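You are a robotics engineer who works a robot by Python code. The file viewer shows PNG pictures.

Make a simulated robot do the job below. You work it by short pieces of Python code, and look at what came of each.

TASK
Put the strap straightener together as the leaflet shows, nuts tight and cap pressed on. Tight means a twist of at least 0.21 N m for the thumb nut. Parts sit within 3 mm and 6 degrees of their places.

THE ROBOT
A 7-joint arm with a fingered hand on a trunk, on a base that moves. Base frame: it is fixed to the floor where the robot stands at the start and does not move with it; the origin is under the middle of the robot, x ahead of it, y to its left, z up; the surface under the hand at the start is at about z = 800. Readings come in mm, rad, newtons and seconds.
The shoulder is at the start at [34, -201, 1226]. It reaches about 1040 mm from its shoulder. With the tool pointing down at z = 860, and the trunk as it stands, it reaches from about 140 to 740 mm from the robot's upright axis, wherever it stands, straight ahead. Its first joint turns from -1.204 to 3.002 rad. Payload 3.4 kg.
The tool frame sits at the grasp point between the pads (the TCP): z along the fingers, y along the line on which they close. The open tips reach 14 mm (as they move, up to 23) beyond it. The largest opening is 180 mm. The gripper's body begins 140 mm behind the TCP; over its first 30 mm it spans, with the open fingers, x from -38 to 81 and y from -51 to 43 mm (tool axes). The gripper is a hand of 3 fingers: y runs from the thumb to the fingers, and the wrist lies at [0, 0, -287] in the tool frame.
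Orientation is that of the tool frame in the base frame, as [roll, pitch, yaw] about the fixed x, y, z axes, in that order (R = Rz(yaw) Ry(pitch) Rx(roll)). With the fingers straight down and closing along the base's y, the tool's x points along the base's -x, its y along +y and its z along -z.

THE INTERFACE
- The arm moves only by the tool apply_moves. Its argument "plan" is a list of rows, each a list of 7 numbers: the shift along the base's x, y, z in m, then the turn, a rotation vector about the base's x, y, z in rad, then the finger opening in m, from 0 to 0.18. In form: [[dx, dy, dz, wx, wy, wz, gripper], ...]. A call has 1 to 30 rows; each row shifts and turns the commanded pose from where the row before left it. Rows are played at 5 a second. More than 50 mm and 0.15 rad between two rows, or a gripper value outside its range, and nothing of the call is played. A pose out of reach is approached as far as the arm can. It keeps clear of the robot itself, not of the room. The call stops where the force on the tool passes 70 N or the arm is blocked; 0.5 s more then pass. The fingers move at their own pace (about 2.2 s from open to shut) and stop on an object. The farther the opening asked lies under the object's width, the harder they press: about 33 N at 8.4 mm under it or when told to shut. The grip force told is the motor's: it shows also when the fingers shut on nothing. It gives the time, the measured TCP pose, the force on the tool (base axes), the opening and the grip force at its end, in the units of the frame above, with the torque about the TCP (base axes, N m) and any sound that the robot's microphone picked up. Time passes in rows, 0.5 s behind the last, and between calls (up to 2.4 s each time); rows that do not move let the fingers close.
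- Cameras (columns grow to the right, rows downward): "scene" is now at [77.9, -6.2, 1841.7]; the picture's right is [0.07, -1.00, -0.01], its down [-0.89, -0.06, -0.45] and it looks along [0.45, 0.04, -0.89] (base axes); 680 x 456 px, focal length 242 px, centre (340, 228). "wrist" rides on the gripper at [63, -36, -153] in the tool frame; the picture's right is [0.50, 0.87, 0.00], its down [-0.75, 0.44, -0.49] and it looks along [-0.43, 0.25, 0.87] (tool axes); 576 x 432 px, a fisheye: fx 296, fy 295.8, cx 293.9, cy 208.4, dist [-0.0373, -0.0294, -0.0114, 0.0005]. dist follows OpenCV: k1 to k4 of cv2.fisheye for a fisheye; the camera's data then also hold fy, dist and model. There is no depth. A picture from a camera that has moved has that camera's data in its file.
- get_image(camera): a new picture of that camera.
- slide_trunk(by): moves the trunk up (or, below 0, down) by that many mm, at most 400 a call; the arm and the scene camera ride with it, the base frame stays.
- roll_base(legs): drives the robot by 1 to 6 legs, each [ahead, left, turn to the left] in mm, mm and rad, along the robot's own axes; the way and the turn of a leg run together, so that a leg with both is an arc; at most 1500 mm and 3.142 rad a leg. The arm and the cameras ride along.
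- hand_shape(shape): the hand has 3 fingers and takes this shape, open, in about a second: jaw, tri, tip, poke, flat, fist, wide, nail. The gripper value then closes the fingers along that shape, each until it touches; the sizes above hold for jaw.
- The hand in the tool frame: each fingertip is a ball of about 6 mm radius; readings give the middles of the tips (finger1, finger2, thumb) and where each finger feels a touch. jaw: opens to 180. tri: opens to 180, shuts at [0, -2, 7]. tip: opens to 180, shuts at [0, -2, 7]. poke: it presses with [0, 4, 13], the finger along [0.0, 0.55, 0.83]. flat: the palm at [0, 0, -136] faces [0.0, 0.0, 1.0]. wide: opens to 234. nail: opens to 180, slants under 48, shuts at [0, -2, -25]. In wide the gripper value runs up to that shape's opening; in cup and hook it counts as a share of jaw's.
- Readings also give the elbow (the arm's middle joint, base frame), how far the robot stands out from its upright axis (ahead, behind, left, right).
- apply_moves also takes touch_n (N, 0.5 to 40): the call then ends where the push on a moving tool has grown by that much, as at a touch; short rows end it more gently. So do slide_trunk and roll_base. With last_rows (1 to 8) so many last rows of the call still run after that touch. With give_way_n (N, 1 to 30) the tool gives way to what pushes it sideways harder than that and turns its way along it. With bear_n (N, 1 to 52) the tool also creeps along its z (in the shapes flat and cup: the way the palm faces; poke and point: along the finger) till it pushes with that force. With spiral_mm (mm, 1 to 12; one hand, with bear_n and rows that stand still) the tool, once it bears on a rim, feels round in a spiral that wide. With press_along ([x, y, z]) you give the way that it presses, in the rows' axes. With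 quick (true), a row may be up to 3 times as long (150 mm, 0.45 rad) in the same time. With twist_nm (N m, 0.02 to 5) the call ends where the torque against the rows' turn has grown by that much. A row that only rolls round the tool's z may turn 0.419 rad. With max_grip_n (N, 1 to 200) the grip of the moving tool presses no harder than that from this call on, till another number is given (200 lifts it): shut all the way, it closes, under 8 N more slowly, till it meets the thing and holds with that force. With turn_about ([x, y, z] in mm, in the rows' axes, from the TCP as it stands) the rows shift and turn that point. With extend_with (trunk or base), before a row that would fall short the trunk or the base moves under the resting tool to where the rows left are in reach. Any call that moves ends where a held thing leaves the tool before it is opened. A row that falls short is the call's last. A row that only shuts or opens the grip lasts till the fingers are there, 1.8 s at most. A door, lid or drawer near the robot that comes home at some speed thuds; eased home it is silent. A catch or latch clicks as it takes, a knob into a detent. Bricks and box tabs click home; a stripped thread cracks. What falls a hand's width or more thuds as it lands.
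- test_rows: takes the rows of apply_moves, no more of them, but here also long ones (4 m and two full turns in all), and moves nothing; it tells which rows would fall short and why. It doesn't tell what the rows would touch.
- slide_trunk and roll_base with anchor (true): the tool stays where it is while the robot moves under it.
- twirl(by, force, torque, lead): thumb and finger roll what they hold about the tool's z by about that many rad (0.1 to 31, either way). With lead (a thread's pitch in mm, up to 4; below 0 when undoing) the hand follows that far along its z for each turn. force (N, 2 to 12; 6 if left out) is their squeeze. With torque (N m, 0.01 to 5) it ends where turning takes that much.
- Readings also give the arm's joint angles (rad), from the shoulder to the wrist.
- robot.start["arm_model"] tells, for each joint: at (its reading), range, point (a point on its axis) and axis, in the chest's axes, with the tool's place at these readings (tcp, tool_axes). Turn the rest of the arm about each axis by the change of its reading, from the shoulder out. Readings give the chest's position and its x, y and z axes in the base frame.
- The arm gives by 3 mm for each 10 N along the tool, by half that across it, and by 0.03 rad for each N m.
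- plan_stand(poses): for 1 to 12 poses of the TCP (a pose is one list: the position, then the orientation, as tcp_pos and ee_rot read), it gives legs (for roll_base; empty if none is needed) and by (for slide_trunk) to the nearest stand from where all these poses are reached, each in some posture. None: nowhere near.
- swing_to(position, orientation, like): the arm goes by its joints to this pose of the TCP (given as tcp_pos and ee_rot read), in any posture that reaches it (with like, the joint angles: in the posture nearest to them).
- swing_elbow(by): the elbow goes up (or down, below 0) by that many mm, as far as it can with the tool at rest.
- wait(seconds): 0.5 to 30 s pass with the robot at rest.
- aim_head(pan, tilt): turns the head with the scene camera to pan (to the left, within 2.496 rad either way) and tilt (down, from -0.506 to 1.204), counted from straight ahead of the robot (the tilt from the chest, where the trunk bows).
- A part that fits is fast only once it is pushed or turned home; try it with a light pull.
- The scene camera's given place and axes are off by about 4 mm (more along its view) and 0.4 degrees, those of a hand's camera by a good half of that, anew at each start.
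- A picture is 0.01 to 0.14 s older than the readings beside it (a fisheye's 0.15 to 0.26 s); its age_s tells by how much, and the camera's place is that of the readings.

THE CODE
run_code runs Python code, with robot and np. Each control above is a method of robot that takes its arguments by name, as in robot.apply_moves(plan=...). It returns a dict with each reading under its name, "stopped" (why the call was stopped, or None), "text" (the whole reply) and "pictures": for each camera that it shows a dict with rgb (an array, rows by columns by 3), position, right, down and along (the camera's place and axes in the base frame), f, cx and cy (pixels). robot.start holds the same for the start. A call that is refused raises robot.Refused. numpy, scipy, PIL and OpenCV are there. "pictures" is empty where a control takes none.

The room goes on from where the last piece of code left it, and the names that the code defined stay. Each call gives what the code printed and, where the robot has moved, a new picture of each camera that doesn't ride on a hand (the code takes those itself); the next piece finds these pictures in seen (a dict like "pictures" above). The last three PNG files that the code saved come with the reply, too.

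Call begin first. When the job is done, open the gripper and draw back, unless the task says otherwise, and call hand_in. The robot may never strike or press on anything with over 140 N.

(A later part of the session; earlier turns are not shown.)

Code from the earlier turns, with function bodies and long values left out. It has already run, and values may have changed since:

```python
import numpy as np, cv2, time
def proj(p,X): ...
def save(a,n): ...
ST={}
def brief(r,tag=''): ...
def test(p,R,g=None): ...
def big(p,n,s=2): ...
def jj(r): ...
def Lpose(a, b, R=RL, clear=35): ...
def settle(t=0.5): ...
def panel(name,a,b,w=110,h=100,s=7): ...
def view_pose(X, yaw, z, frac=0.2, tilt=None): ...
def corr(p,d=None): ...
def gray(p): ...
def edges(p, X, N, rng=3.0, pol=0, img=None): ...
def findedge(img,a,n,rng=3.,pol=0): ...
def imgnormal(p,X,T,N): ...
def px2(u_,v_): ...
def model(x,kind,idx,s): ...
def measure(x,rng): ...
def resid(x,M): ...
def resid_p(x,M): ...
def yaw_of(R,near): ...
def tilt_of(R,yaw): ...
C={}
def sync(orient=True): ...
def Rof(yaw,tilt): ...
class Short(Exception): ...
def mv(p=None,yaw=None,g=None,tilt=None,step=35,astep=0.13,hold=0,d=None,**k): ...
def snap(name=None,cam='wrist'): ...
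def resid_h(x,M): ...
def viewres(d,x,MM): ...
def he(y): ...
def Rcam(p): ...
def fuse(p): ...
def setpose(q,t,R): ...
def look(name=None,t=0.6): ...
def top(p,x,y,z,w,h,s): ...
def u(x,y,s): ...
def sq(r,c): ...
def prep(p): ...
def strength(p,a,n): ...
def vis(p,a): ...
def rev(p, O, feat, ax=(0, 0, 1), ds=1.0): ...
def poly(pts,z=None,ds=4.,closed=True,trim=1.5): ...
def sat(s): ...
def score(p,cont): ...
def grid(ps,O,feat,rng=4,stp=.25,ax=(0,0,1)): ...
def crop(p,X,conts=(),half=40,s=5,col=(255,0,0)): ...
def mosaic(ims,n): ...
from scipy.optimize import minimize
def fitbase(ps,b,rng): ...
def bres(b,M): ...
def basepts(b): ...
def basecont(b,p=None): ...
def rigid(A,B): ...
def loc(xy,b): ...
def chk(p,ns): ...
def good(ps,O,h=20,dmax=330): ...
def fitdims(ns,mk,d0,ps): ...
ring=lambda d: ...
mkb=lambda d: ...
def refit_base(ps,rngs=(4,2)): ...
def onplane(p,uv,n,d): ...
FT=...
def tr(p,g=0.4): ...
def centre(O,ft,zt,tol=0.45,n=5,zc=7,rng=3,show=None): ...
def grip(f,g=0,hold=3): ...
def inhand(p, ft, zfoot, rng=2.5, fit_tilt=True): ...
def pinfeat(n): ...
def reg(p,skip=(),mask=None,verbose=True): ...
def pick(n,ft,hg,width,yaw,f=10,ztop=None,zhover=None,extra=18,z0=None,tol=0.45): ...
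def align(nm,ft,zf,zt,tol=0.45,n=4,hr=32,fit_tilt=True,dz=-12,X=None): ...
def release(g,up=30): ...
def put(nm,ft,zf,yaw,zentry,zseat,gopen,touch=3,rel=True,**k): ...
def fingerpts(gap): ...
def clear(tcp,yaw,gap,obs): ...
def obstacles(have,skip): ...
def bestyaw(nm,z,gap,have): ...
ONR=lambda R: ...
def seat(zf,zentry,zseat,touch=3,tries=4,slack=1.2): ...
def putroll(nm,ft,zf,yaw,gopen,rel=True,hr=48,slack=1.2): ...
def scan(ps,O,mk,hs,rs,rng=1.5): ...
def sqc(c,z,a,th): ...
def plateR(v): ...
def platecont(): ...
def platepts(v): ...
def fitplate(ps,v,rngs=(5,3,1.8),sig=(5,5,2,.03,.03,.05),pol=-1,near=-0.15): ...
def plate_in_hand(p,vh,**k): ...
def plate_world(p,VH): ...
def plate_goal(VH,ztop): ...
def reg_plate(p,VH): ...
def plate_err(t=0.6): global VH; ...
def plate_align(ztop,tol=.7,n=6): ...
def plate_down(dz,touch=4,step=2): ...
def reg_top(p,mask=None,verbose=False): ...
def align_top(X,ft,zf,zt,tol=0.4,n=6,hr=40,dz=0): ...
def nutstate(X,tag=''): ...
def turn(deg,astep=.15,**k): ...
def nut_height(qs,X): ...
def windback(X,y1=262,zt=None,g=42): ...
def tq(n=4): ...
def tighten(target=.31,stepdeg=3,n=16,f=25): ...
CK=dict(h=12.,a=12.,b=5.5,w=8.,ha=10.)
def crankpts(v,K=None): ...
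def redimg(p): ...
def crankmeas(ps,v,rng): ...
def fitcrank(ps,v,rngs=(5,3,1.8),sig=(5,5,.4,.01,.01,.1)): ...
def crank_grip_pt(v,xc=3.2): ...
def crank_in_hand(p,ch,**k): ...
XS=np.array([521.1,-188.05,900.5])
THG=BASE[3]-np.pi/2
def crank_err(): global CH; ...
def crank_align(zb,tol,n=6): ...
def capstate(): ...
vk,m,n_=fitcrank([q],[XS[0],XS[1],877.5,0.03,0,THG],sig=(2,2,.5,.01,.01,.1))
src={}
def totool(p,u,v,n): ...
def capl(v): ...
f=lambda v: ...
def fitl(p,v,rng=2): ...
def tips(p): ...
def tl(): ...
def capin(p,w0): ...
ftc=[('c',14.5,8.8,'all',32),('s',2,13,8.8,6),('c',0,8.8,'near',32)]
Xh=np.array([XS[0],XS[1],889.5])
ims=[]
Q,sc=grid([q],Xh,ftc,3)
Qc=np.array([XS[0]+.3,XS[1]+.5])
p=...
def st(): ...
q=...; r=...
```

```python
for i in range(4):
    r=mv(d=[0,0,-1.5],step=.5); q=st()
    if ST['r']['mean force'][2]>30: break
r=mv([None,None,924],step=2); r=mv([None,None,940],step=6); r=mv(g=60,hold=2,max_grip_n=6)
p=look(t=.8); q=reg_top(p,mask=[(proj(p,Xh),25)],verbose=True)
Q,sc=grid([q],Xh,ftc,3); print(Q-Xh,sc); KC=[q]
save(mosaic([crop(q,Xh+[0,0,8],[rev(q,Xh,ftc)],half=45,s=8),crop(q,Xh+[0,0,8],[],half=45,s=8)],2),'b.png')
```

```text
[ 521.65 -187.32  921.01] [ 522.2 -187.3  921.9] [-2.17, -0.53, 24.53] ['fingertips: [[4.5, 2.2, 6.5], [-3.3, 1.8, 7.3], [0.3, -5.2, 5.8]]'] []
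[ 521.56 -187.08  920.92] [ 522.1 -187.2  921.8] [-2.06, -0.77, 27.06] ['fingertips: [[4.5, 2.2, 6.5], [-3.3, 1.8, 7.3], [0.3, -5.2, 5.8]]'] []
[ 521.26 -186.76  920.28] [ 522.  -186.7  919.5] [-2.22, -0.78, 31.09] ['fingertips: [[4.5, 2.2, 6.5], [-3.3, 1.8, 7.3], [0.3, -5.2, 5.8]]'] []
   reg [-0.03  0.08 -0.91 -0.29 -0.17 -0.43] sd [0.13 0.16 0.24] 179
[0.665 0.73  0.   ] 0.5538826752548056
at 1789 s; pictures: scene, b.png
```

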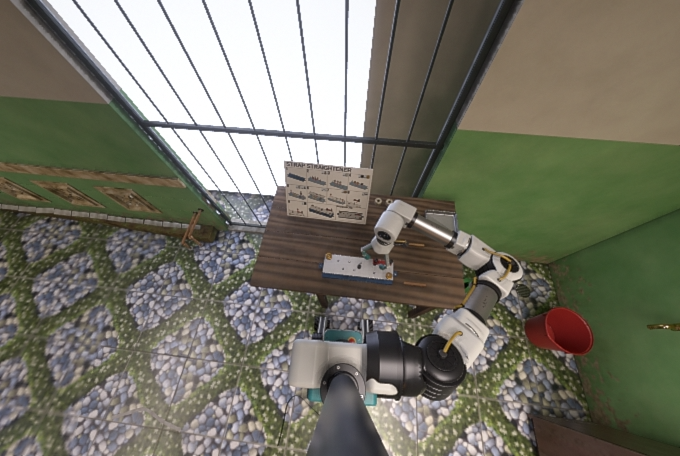

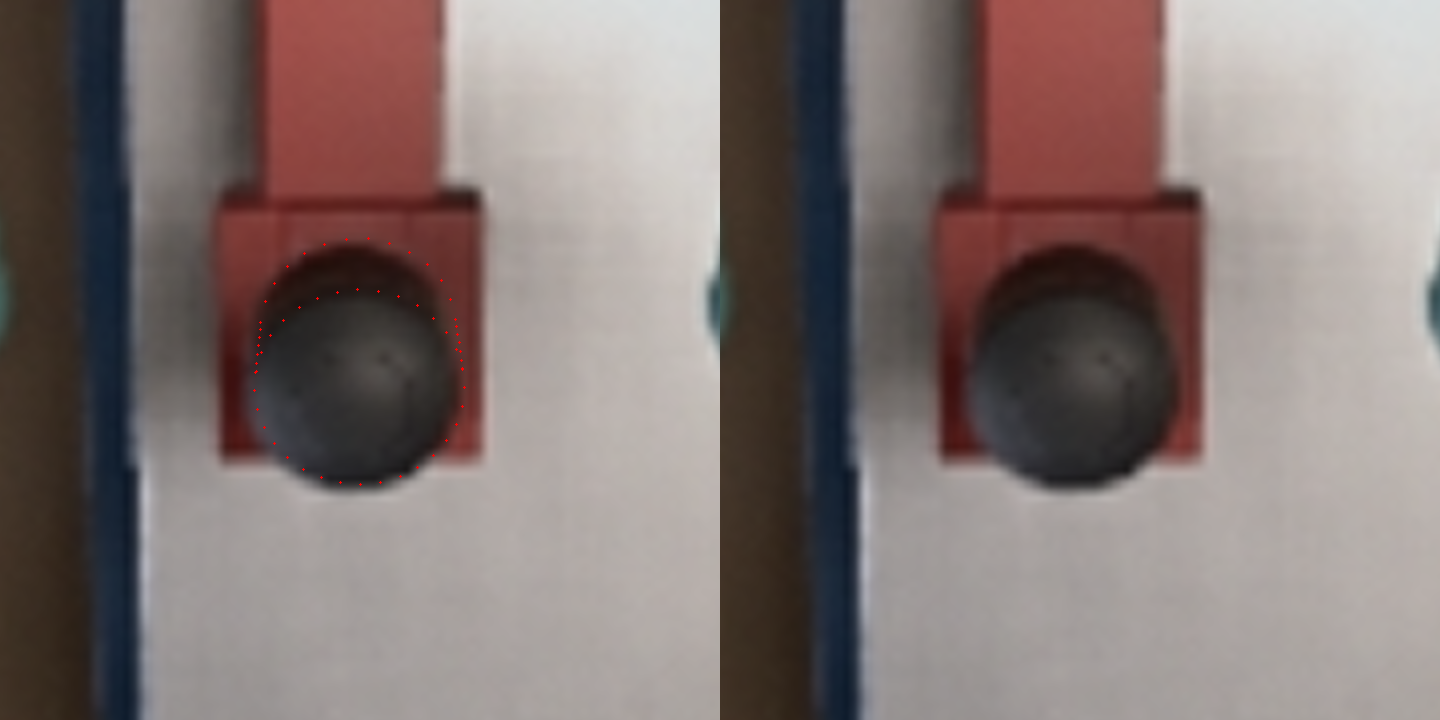

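```python
r=mv([C['p'][0],C['p'][1],None],g=32)
r=mv([None,None,912],step=6,touch_n=3); brief(r)
for i in range(3):
    p=look(t=.6); q=reg_top(p,mask=[(proj(p,p['t']),34)])
    e=np.r_[Qc+[.2,.2]-(q['t']+q['Rt'].apply([-.5,1,7]))[:2],906.5-q['t'][2]]; print(q['t'].round(1),e.round(2))
    if np.linalg.norm(e)<.9: break
    mv(d=e*.9,step=2,touch_n=3)
r=grip(5,hold=5); q=st(); F0=ST['r']['mean force'][2]
for i in range(5):
    r=mv(d=[0,0,.7],step=.4); q=st()
    if ST['r']['mean force'][2]<-1.8: break
save(crop(q,Xh+[0,0,8],[rev(q,Xh+[.6,.7,0],ftc)],half=45,s=8),'b.png')
r=mv(d=[0,0,-.7*(i+1)],step=.7); q=st()
```

```text
p [ 522.9 -189.6  912.9] rot [ 3.137 -0.004 -2.146] F [1.7, 0.9, 0.0] T [-0.02, 0.0, 0.02] gap 32.7 gf 0.0 stop: None
[ 521.9 -189.3  911.9] [ 0.3   0.84 -5.4 ]
[ 522.3 -187.6  907.1] [-0.11 -0.88 -0.58]
[ 522.4 -188.8  906.8] [-0.2   0.26 -0.31]
grip p [ 523.8 -188.7  906.5] rot [ 3.137 -0.004 -2.146] F [-0.6, 0.1, 0.2] T [0.0, 0.0, -0.02] gap 16.8 gf 5.2 stop: None
[ 522.42 -188.69  906.58] [ 523.8 -188.7  906.5] [-0.05, -0.41, -0.14] ['fingertips: [[11.9, 6.8, 7.0], [-11.6, 7.2, 6.1], [0.8, -13.7, 6.3]]', 'touch: [[7.7, 5.1, 6.7], [-7.3, 5.2, 4.9], [-0.2, -8.3, 6.5]]'] []
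[ 522.42 -188.72  906.58] [ 523.8 -188.7  906.5] [-0.35, -0.19, -0.31] ['fingertips: [[11.9, 6.8, 7.0], [-11.6, 7.2, 6.1], [0.8, -13.7, 6.3]]', 'touch: [[7.5, 4.7, 6.9], [-7.3, 5.2, 5.8], [-0.6, -8.4, 5.5]]'] []
[ 522.23 -188.45  907.37] [ 522.3 -188.5  908.2] [-0.21, 0.21, -0.65] ['fingertips: [[11.9, 6.8, 7.0], [-10.9, 6.6, 6.6], [0.5, -12.9, 6.5]]', 'touch: [[8.3, 4.3, 7.0], [-7.5, 4.5, 7.6], [0.2, -7.3, 6.5]]'] []
[ 522.07 -188.75  907.96] [ 522.1 -188.5  908.3] [0.25, -0.05, -0.36] ['fingertips: [[11.9, 6.8, 7.0], [-10.9, 6.6, 6.6], [0.5, -12.9, 6.5]]', 'touch: [[8.9, 4.7, 7.3], [-7.2, 5.1, 6.8], [0.1, -8.2, 7.1]]'] []
[ 521.81 -188.01  908.63] [ 522.1 -187.7  908.4] [0.13, -0.24, -0.61] ['fingertips: [[11.9, 6.8, 7.0], [-10.9, 6.6, 6.6], [0.5, -12.9, 6.5]]', 'touch: [[7.9, 5.3, 6.5], [-7.8, 4.6, 7.3], [-0.3, -8.5, 6.9]]'] []
[ 521.78 -188.49  909.47] [ 521.2 -190.6  909.6] [0.33, -0.02, -1.5] ['fingertips: [[11.9, 6.8, 7.0], [-10.9, 6.6, 6.6], [0.5, -12.9, 6.5]]', 'touch: [[8.1, 5.1, 7.7], [-7.2, 5.1, 6.4], [-0.3, -7.8, 6.8]]'] []
[ 521.67 -188.73  906.78] [ 521.3 -189.4  907.2] [-0.34, -0.17, -0.1] ['fingertips: [[11.9, 6.8, 7.0], [-10.9, 6.6, 6.6], [0.5, -12.9, 6.5]]', 'touch: [[8.1, 5.2, 6.8], [-8.6, 4.7, 6.2], [-0.2, -8.9, 6.4]]'] []
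at 1806 s; pictures: scene, b.png
```

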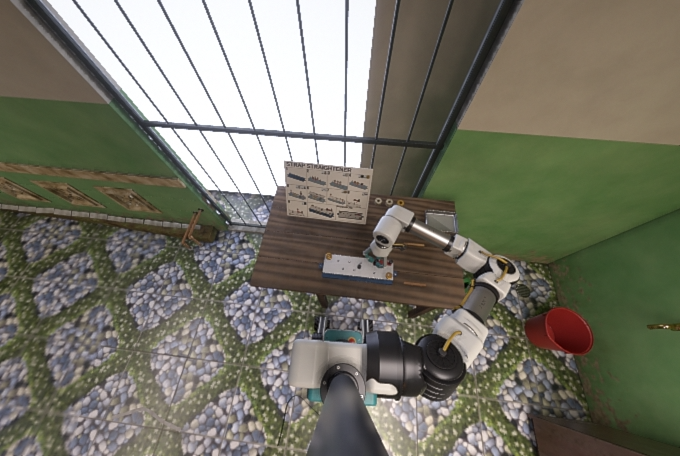

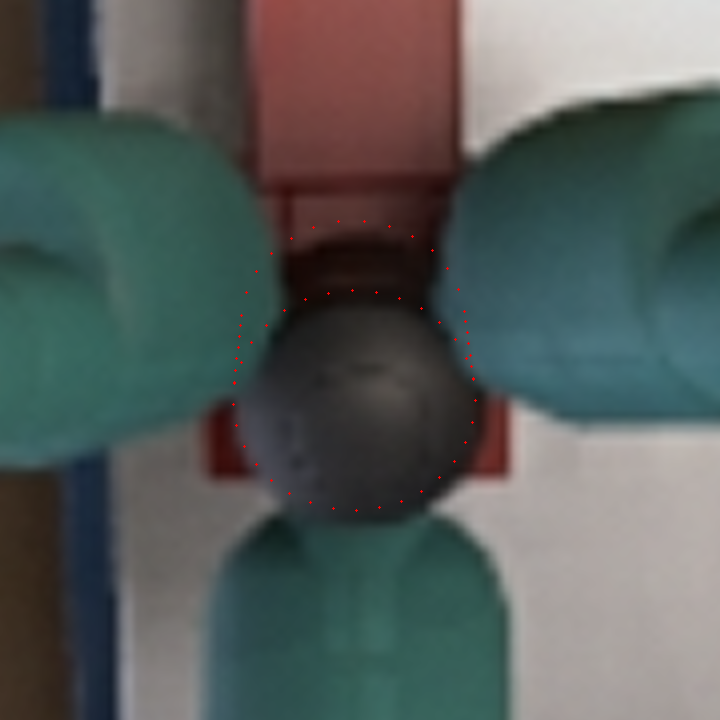

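```python
qa=st()
r=mv(d=[0,0,2.8],step=.7)
for i in range(5):
    qb=st()
    if ST['r']['mean force'][2]<-2.6: break
    r=mv(d=[0,0,.6],step=.3)
Fb=ST['r']['mean force']
r=mv(d=[0,0,-(qb['t'][2]-906.6)-.8],step=.7); q=st()
Xm=Xh+[0,-25,0]
save(mosaic([top(x,Xm[0],Xm[1],889.5,130,70,10) if False else crop(x,Xm,[],half=85,s=4) for x in (qa,qb)],2),'b.png')
print(src['warp']); print(src['crankpts'])
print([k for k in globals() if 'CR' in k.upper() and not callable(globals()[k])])
```

```text
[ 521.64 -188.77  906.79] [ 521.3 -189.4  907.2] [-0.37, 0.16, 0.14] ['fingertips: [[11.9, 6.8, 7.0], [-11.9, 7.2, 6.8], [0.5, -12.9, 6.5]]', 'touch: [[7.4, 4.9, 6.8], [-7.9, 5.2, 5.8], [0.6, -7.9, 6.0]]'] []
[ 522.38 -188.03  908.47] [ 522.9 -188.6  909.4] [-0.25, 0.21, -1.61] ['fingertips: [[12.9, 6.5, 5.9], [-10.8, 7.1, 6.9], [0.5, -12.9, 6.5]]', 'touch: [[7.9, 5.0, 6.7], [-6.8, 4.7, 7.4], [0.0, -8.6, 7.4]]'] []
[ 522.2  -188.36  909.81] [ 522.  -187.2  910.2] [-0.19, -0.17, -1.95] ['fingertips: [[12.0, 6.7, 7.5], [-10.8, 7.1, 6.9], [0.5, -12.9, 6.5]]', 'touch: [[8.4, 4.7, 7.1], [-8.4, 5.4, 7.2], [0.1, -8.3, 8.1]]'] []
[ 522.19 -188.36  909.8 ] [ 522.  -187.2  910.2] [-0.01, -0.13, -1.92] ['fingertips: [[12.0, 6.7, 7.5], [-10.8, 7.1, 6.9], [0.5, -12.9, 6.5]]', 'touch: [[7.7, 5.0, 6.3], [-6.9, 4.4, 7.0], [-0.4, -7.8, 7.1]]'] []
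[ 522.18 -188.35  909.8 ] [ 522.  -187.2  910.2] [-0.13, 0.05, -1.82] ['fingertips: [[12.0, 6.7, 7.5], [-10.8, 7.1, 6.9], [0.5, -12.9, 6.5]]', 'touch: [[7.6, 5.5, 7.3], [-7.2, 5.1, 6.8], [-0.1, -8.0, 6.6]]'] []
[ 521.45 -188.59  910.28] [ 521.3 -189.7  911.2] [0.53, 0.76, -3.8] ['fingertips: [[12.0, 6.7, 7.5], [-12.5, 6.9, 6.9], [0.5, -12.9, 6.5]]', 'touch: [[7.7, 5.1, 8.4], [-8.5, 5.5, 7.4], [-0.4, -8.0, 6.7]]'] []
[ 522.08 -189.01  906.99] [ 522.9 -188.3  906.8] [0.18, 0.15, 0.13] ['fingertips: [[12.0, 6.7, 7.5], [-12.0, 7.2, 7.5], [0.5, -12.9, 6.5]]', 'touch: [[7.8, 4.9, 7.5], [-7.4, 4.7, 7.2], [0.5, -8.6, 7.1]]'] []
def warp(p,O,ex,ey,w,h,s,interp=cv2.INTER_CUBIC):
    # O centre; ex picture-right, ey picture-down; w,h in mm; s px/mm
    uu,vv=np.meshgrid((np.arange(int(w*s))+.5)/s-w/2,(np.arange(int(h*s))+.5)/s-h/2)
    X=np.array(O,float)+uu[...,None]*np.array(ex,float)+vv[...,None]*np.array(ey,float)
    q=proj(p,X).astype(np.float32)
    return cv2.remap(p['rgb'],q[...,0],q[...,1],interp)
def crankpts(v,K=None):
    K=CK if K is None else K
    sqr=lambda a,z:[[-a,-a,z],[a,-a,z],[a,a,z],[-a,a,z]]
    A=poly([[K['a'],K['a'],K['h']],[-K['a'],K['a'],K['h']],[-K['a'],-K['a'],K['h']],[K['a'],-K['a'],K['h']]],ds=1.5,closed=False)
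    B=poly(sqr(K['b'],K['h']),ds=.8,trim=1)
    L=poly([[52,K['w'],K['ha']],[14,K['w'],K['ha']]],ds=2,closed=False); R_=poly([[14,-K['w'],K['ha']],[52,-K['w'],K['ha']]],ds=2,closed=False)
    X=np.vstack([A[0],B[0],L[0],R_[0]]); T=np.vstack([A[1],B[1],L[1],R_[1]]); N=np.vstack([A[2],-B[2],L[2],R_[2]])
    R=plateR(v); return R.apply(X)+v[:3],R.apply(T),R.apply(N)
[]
at 1816 s; pictures: scene, b.png
```

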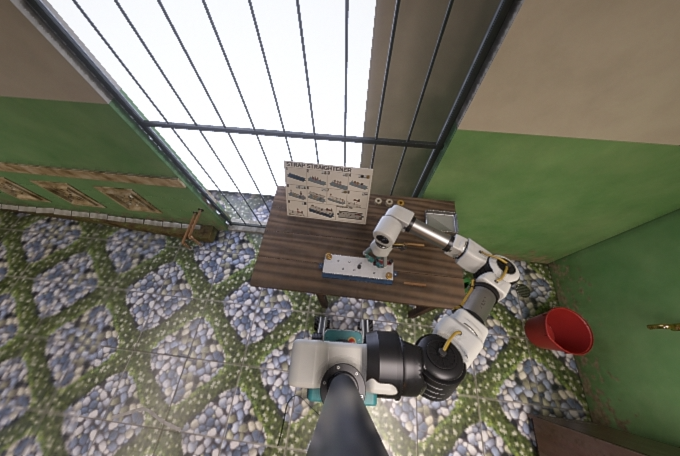

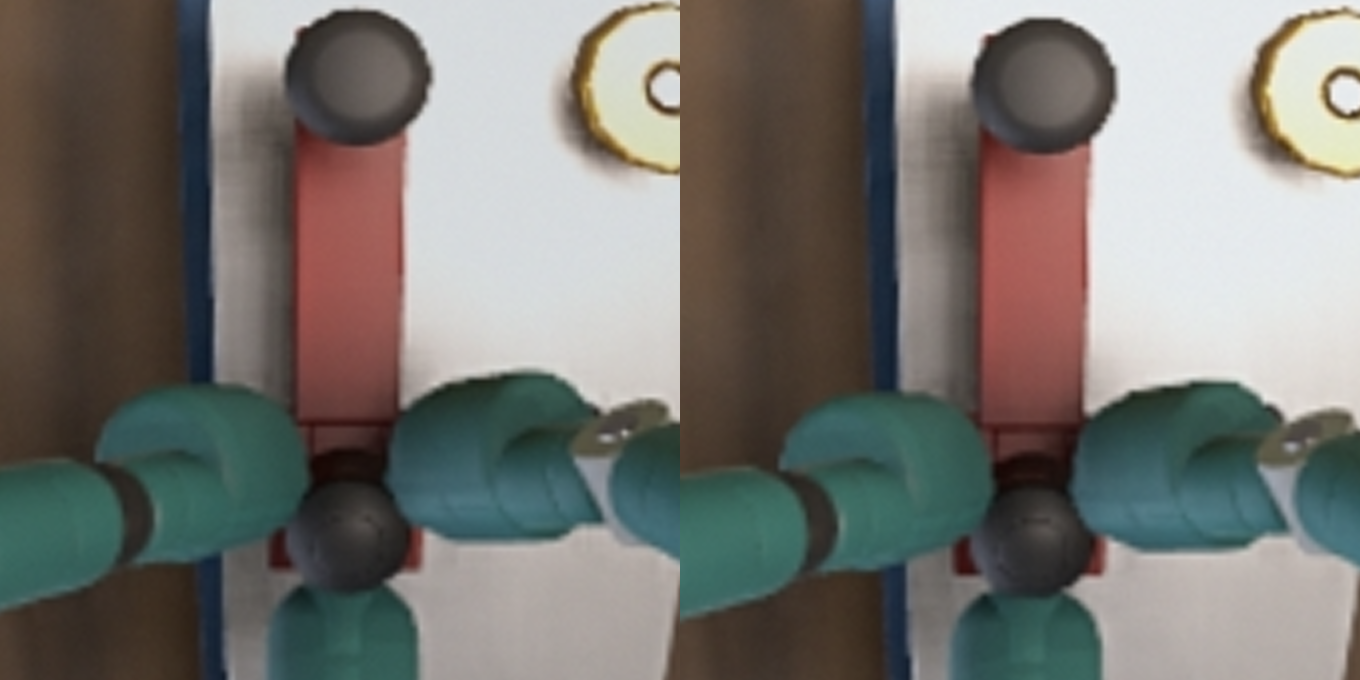

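```python
for i in range(4):
    if ST['r']['mean force'][2]>1.0: break
    r=mv(d=[0,0,-.7],step=.4); q=st()
r=mv(d=[0,0,.5],g=30,hold=2); r=mv([None,None,938],step=6,g=40)
r=mv(g=0,hold=4,max_grip_n=20)
for i in range(3):
    p=look(t=.6); q=reg_top(p,mask=[(proj(p,p['t']),34)]); c=np.mean(ST['r']['fingertips'],0)
    e=Qc+[.2,.2]-(q['t']+q['Rt'].apply(c))[:2]; print(q['t'].round(1),e.round(2))
    if np.linalg.norm(e)<.7: break
    mv(d=[*(e*.8),0])
r=mv(d=[0,0,926-q['t'][2]],step=3,touch_n=2)
r=mv(d=[0,0,-8],step=.7,touch_n=2); q=st()
for i in range(8):
    r=mv(d=[0,0,-2],step=.5); q=st()
    if ST['r']['mean force'][2]>14: break
r=mv([None,None,925],step=2); r=mv([None,None,945],step=6); r=mv(g=90,hold=2)
p=look(t=.8); q=reg_top(p,mask=[(proj(p,Xh),25)],verbose=True); KC=[q]
big(q,'a.png',2)
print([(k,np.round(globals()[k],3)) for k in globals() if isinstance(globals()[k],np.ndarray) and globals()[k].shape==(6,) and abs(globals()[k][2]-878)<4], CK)
print(src['plateR'])
```

```text
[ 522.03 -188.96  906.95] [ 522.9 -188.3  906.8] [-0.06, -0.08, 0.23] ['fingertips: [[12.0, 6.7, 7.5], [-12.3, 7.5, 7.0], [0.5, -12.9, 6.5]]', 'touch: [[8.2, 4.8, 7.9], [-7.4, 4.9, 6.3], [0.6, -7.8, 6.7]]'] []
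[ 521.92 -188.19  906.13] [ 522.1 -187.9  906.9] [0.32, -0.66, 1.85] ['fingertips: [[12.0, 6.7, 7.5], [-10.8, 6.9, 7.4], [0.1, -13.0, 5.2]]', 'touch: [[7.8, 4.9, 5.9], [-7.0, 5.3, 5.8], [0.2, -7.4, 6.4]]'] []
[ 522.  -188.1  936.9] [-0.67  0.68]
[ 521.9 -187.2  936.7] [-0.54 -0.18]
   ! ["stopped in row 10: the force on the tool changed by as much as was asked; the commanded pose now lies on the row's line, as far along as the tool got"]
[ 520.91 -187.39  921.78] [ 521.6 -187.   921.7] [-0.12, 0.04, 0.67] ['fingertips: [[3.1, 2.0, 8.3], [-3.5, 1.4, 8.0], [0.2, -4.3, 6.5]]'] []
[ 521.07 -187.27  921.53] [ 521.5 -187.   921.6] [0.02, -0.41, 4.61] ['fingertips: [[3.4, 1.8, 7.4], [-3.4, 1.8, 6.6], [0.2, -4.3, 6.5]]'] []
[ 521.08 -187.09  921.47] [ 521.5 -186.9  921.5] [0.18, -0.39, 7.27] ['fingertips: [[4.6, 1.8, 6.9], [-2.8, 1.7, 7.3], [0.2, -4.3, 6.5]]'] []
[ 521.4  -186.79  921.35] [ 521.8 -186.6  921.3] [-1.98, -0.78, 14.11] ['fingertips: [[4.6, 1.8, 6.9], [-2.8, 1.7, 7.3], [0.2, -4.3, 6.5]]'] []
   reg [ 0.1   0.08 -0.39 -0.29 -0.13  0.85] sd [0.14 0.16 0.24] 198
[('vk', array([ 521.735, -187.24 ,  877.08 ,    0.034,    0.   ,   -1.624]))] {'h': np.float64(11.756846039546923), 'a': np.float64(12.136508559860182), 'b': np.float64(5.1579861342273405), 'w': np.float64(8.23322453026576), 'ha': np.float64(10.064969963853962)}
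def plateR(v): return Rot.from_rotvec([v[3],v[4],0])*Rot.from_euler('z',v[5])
at 1840 s; pictures: scene, a.png
```

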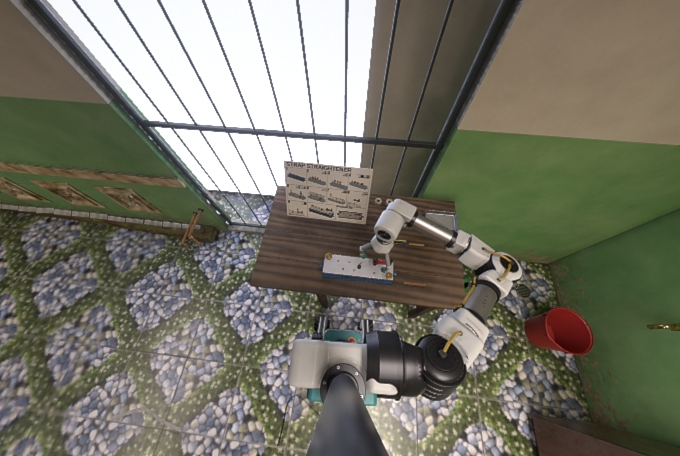

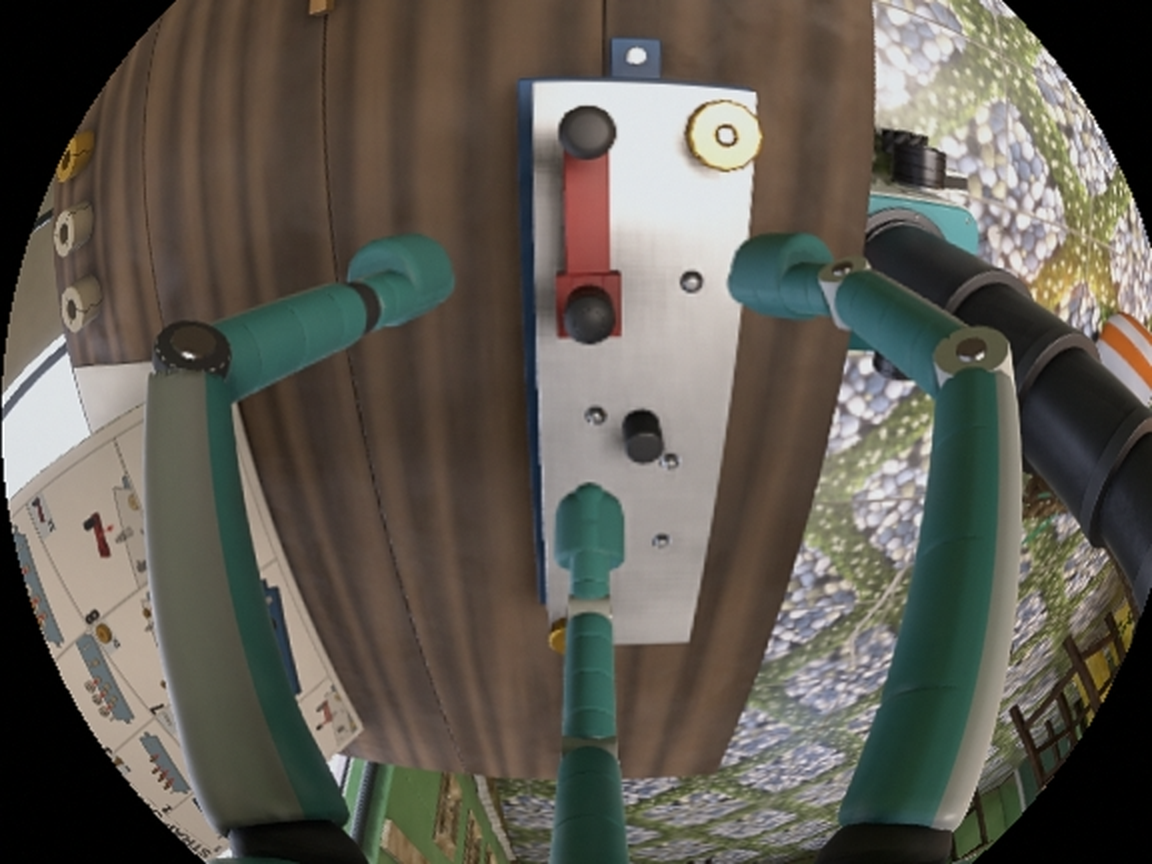

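```python
mv([None,None,970],g=120)
ims=[]
for yaw,frac in ((150,.55),(90,.5),(-20,.55)):
    Pp,Rr=view_pose(Xh,yaw,965,frac)
    r=mv(Pp,yaw); jj(r)
    p=look(t=1.); q=reg_top(p,mask=[(proj(p,Xh),25)],verbose=True); KC.append(q)
v6,res,n=fitcrank(KC,vk,sig=(3,3,2,.03,.03,.1)); print(v6.round(3),res,n,'angle err deg',np.degrees(v6[5]-THG))
f=lambda w:-sum(score(x,rev(x,w[:3],ftc,[w[3]/15,w[4]/15,1])) for x in KC)
w0=np.r_[XS[0]+.5,XS[1]+.7,890,0,0]
s=minimize(f,w0,method='Nelder-Mead',options=dict(initial_simplex=w0+np.vstack([np.zeros(5),np.eye(5)*.7]))); w=s.x; print('cap',w.round(2))
for x in KC: ims.append(crop(x,Xh+[0,-20,5],[rev(x,w[:3],ftc,[w[3]/15,w[4]/15,1]),crankpts(v6)],half=85,s=4))
save(mosaic(ims,2),'b.png'); big(KC[-1],'a.png',2)
```

```text
q [1.29, 0.75, -1.346, 1.789, -1.777, 1.644, -0.045] el [425.9, -499.9, 1239.7] ch [118.3, -62.4, 1316.5]
   reg [-0.34 -0.59  0.16 -0.12  0.3  -0.19] sd [0.28 0.24 0.3 ] 132
    q [1.222, 0.908, -1.262, 1.953, -1.773, 1.669, 0.995] el [376.7, -544.6, 1228.7] ch [118.3, -62.6, 1307.7]
   reg [-1.29  0.12 -0.33 -0.09 -0.07 -0.17] sd [0.21 0.18 0.29] 193
    q [0.766, 0.761, -0.771, 2.22, -1.944, 2.016, 3.023] el [348.8, -509.7, 1112.0] ch [118.1, -62.1, 1308.1]
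   reg [ 0.96  0.26 -0.5  -0.16  0.09 -0.33] sd [0.23 0.19 0.27] 140
[ 521.373 -188.434  876.357   -0.011    0.018   -1.601] 0.5812675551999287 266 angle err deg 1.4501968024361074
cap [ 521.42 -188.09  892.42    0.21   -0.14]
at 1853 s; pictures: scene, b.png, a.png
```

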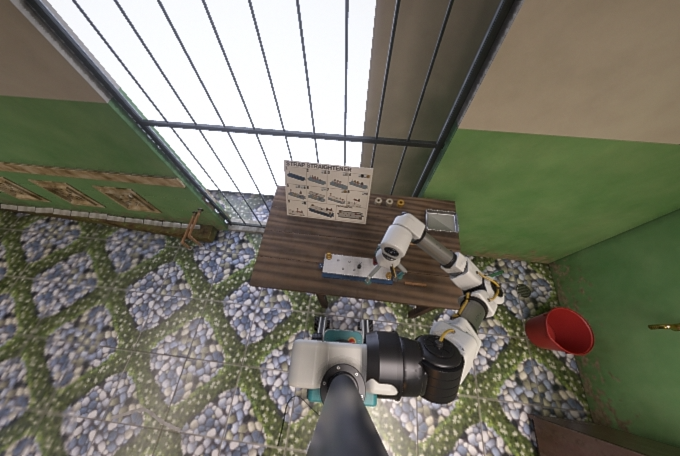

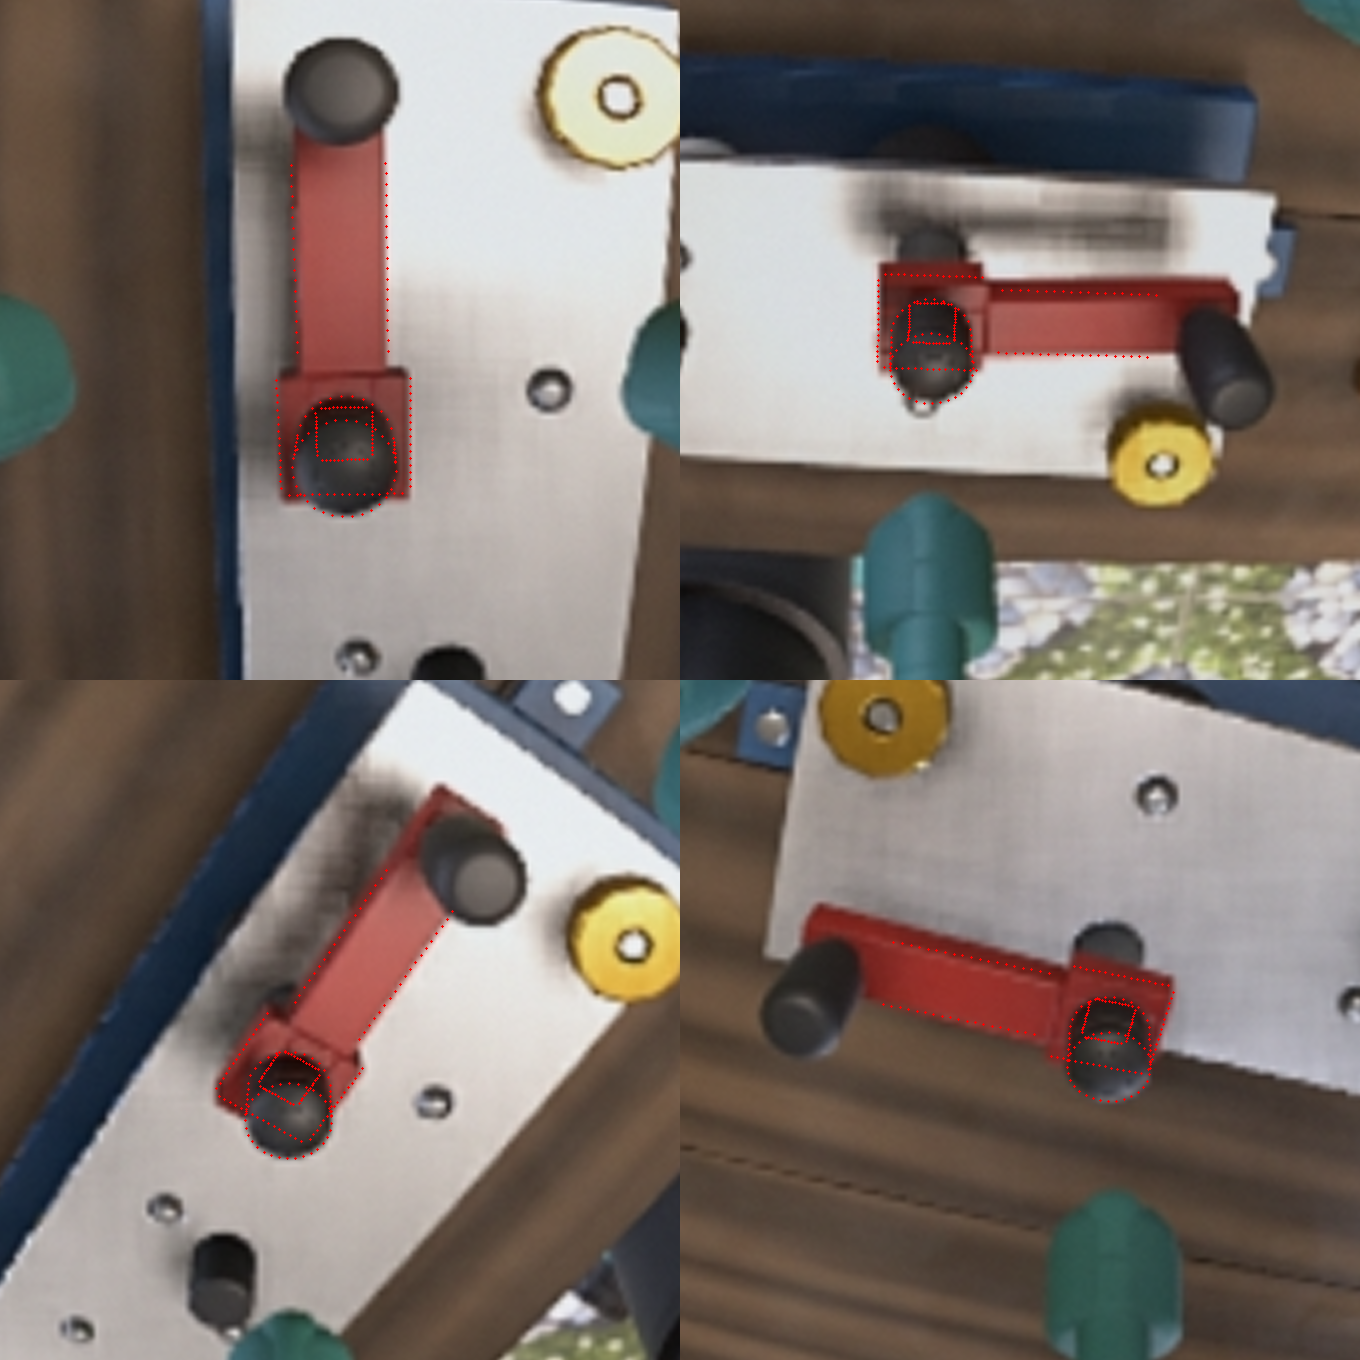

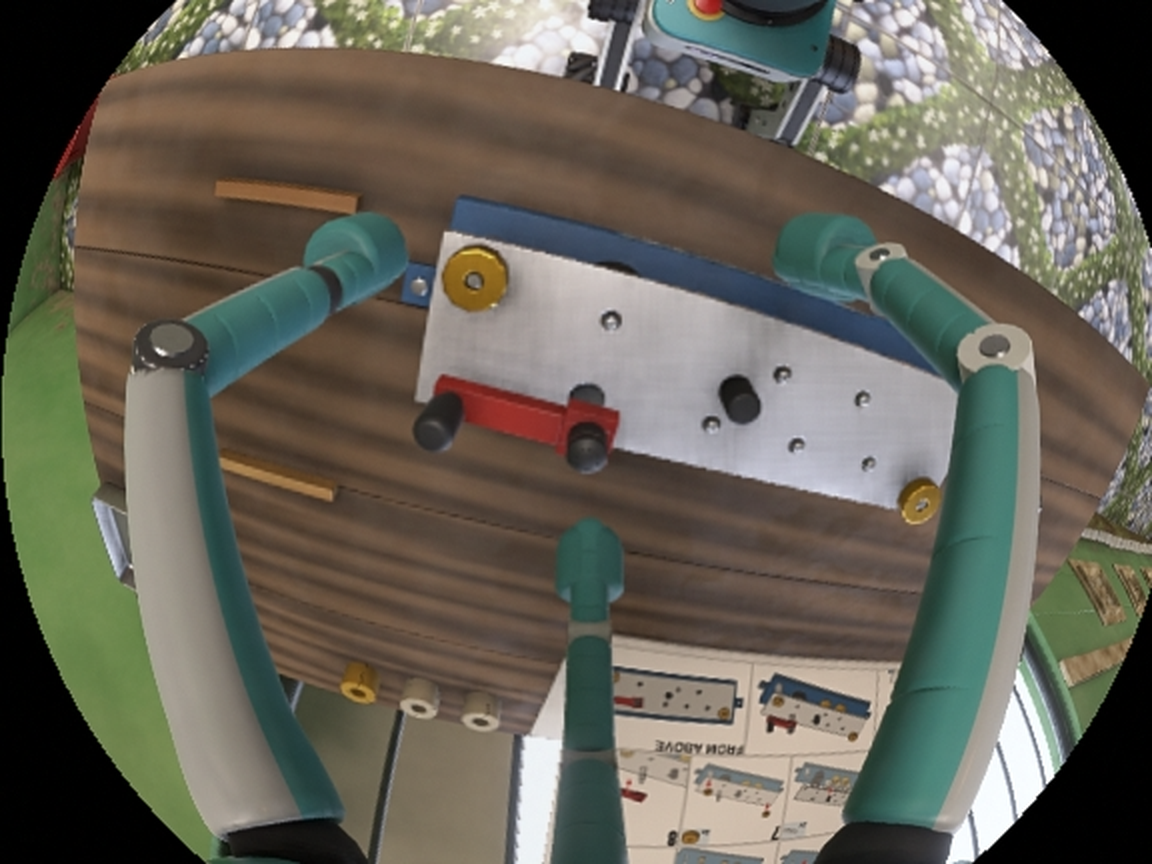

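```python
az=np.radians(235); u=np.array([np.cos(az),np.sin(az),0])
TV=np.cross([0,0,1],u)*np.radians(55)
Pv=Xh+u*105; Pv[2]=915
r=mv([Pv[0],Pv[1],985],25,g=120); jj(r)
print(test(Pv,Rof(25,TV),120))
r=mv([Pv[0],Pv[1],975],25,tilt=TV,astep=.1); jj(r)
r=mv(Pv,25,tilt=TV,step=8,touch_n=4); jj(r); brief(r)
ps=[look(t=.8) for i in range(4)]; p=ps[-1]; print(p['position'])
big(p,'a.png',2)
pa=dict(p); pa['rgb']=np.mean([x['rgb'].astype(float) for x in ps],0).astype(np.uint8)
save(mosaic([crop(pa,Xh+[0,0,3],[],half=30,s=12),crop(pa,Xh+[0,0,3],[rev(p,[521.4,-188.1,889.5],[('c',0,8.8,'near',32),('c',14.5,8.8,'all',24),('c',17.5,.3,'all',4)])],half=30,s=12)],2),'b.png')
```

```text
q [0.944, 1.072, -0.922, 2.217, -1.763, 1.799, 2.122] el [308.9, -585.0, 1201.8] ch [116.5, -63.1, 1308.5]
every row is in reach
fingertips at the last pose, as now bent (base frame): [[407.0, -252.0, 883.0], [486.0, -238.0, 963.0], [500.0, -318.0, 883.0]]
    q [1.121, 1.805, -1.986, 2.342, -0.447, 0.197, 0.178] el [68.4, -639.3, 1327.2] ch [115.2, -63.5, 1307.7]
    q [1.515, 1.731, -2.501, 2.293, -0.15, 0.119, -0.22] el [86.8, -639.3, 1288.6] ch [115.3, -63.3, 1307.7]
 p [ 462.  -275.   915.2] rot [ 2.546  0.804 -2.93 ] F [-0.4, -0.8, -0.4] T [-0.03, 0.02, 0.0] gap 120.0 gf 0.1 stop: None
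[ 370.178 -411.134  943.929]
at 1864 s; pictures: scene, a.png, b.png
```

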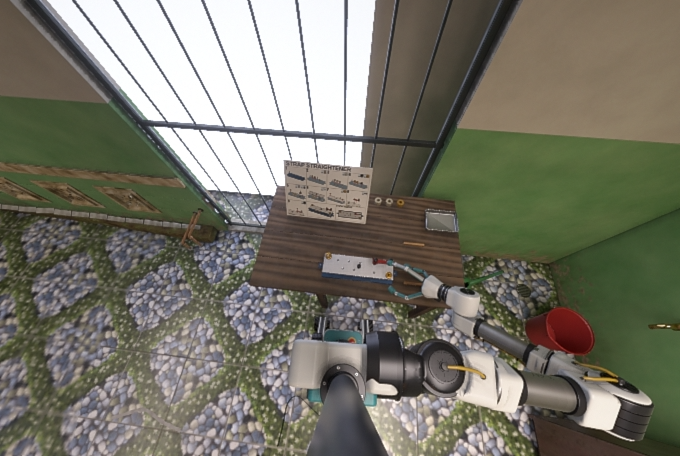

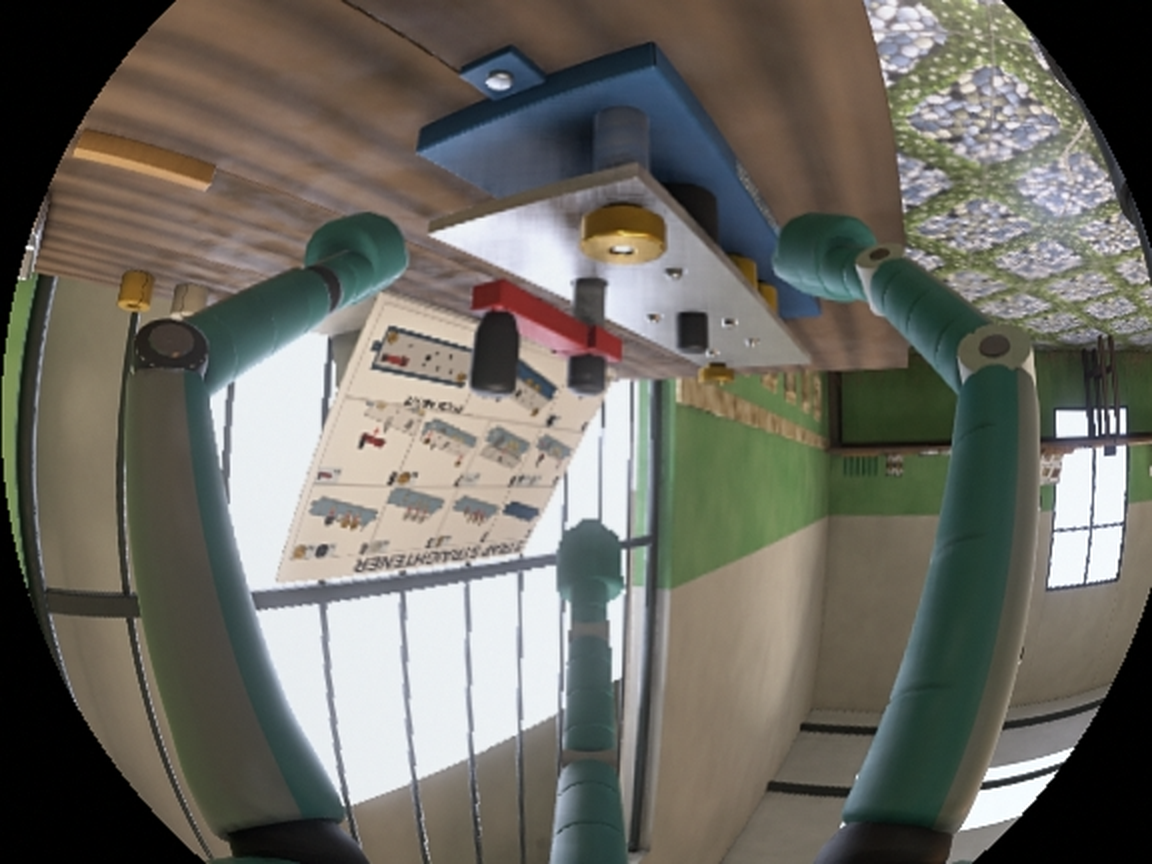

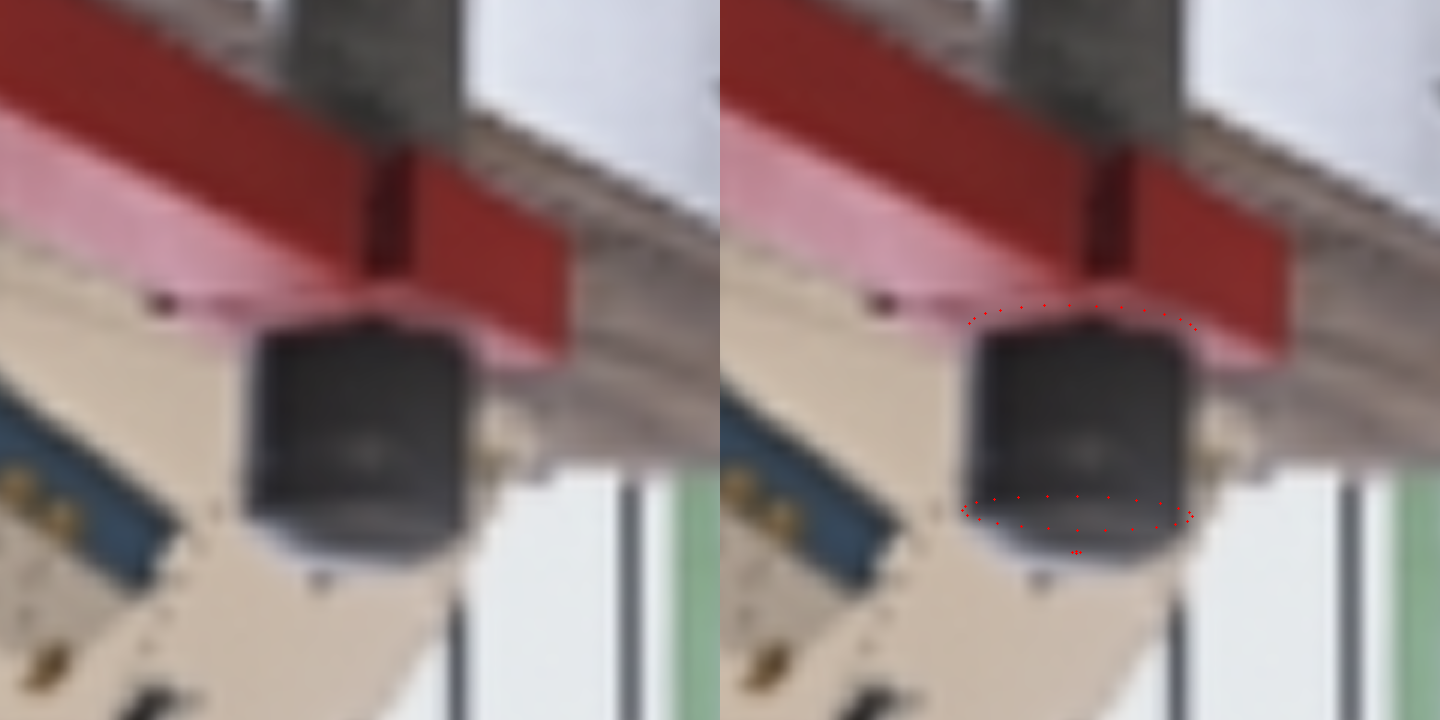

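```python
r=mv([Pv[0],Pv[1],1000],25,tilt=TV,step=12,touch_n=5); jj(r)
print(test(np.array([520,-330,1020.]),Rof(25,np.zeros(3)),120))
r=mv([520,-330,1020],25,astep=.08,step=15); jj(r); brief(r)
p=look(t=1.); big(p,'a.png',2)
```

```text
q [0.986, 1.831, -1.817, 2.37, -0.445, 0.211, 0.225] el [68.4, -633.3, 1346.1] ch [115.5, -64.4, 1313.6]
every row is in reach
fingertips at the last pose, as now bent (base frame): [[453.0, -324.0, 1013.0], [557.0, -276.0, 1013.0], [547.0, -390.0, 1014.0]]
    q [-0.578, 2.375, 0.222, 2.04, -1.103, 0.878, 1.733] el [313.8, -519.0, 1530.0] ch [117.7, -62.6, 1310.1]
 p [ 522.3 -329.7 1020.4] rot [ 3.138 -0.004 -2.674] F [0.1, -0.6, 0.9] T [-0.03, 0.0, 0.01] gap 120.0 gf 0.1 stop: None
at 1873 s; pictures: scene, a.png
```

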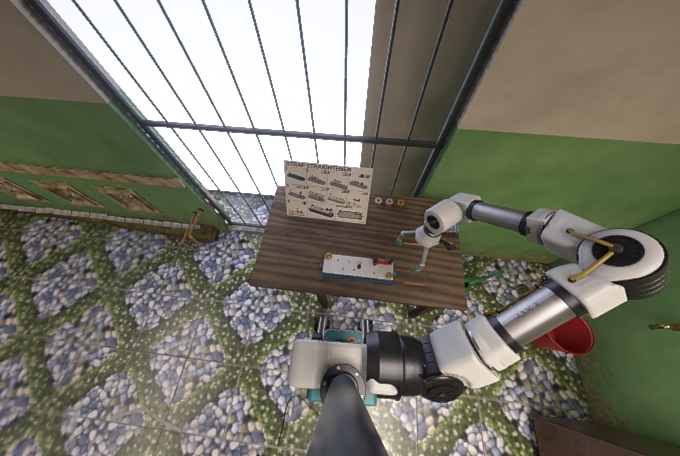

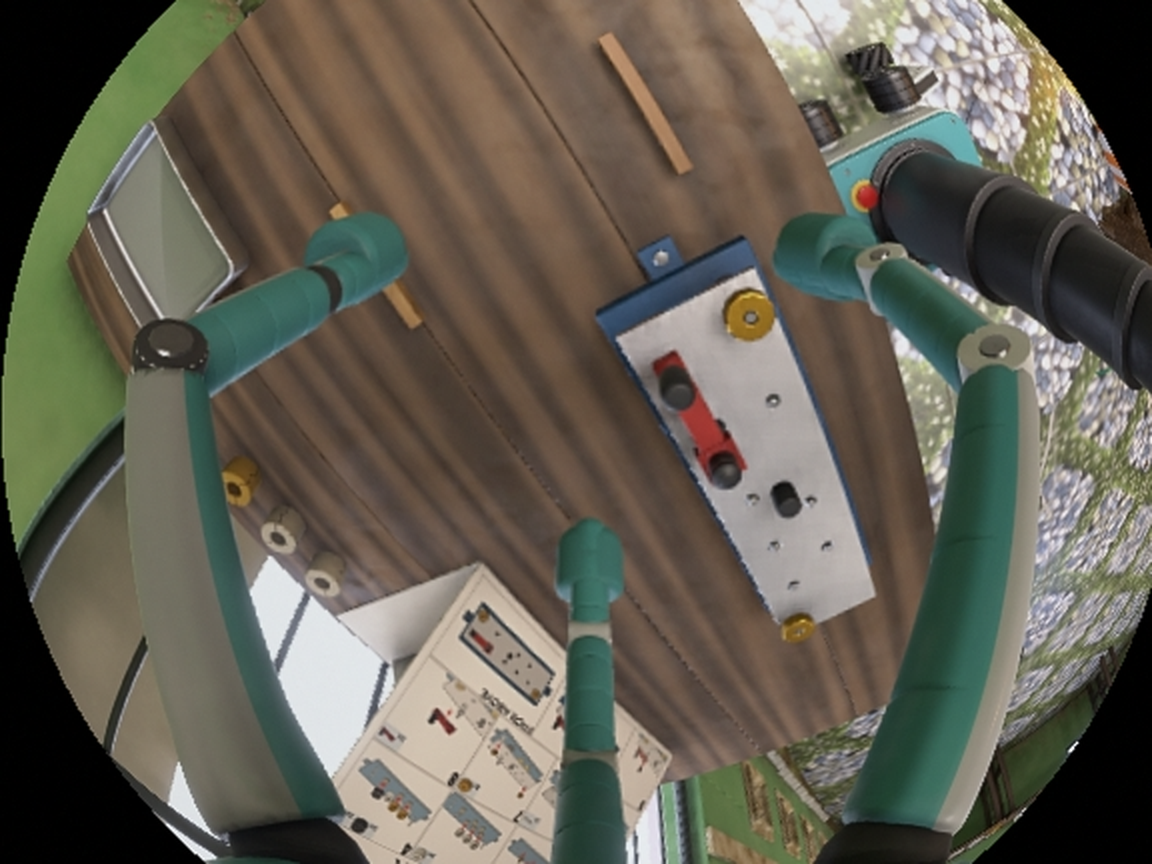

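```python
settle(10); p=look(t=.8); q=reg_top(p,mask=[(proj(p,Xh),20)],verbose=True)
v7,res,n=fitcrank([q],np.r_[521.4,-188.1,877.5,0,0,v6[5]],sig=(1,1,.5,.02,.02,.1)); print(v7.round(3),'angle err deg',np.degrees(v7[5]-THG))
print(ST['r']['mean force'],ST['r']['finger_gap'])
save(top(q,504.3,-111.7,887,360,150,4),'a.png')
```

```text
reg [-0.25  0.74 -0.6  -0.65  0.13 -0.4 ] sd [0.26 0.44 0.39] 202
[ 521.73  -188.177  877.549    0.013    0.005   -1.62 ] angle err deg 0.3196711616563122
[-0.18, 0.13, -0.09] 120.0
at 1884 s; pictures: scene, a.png
```

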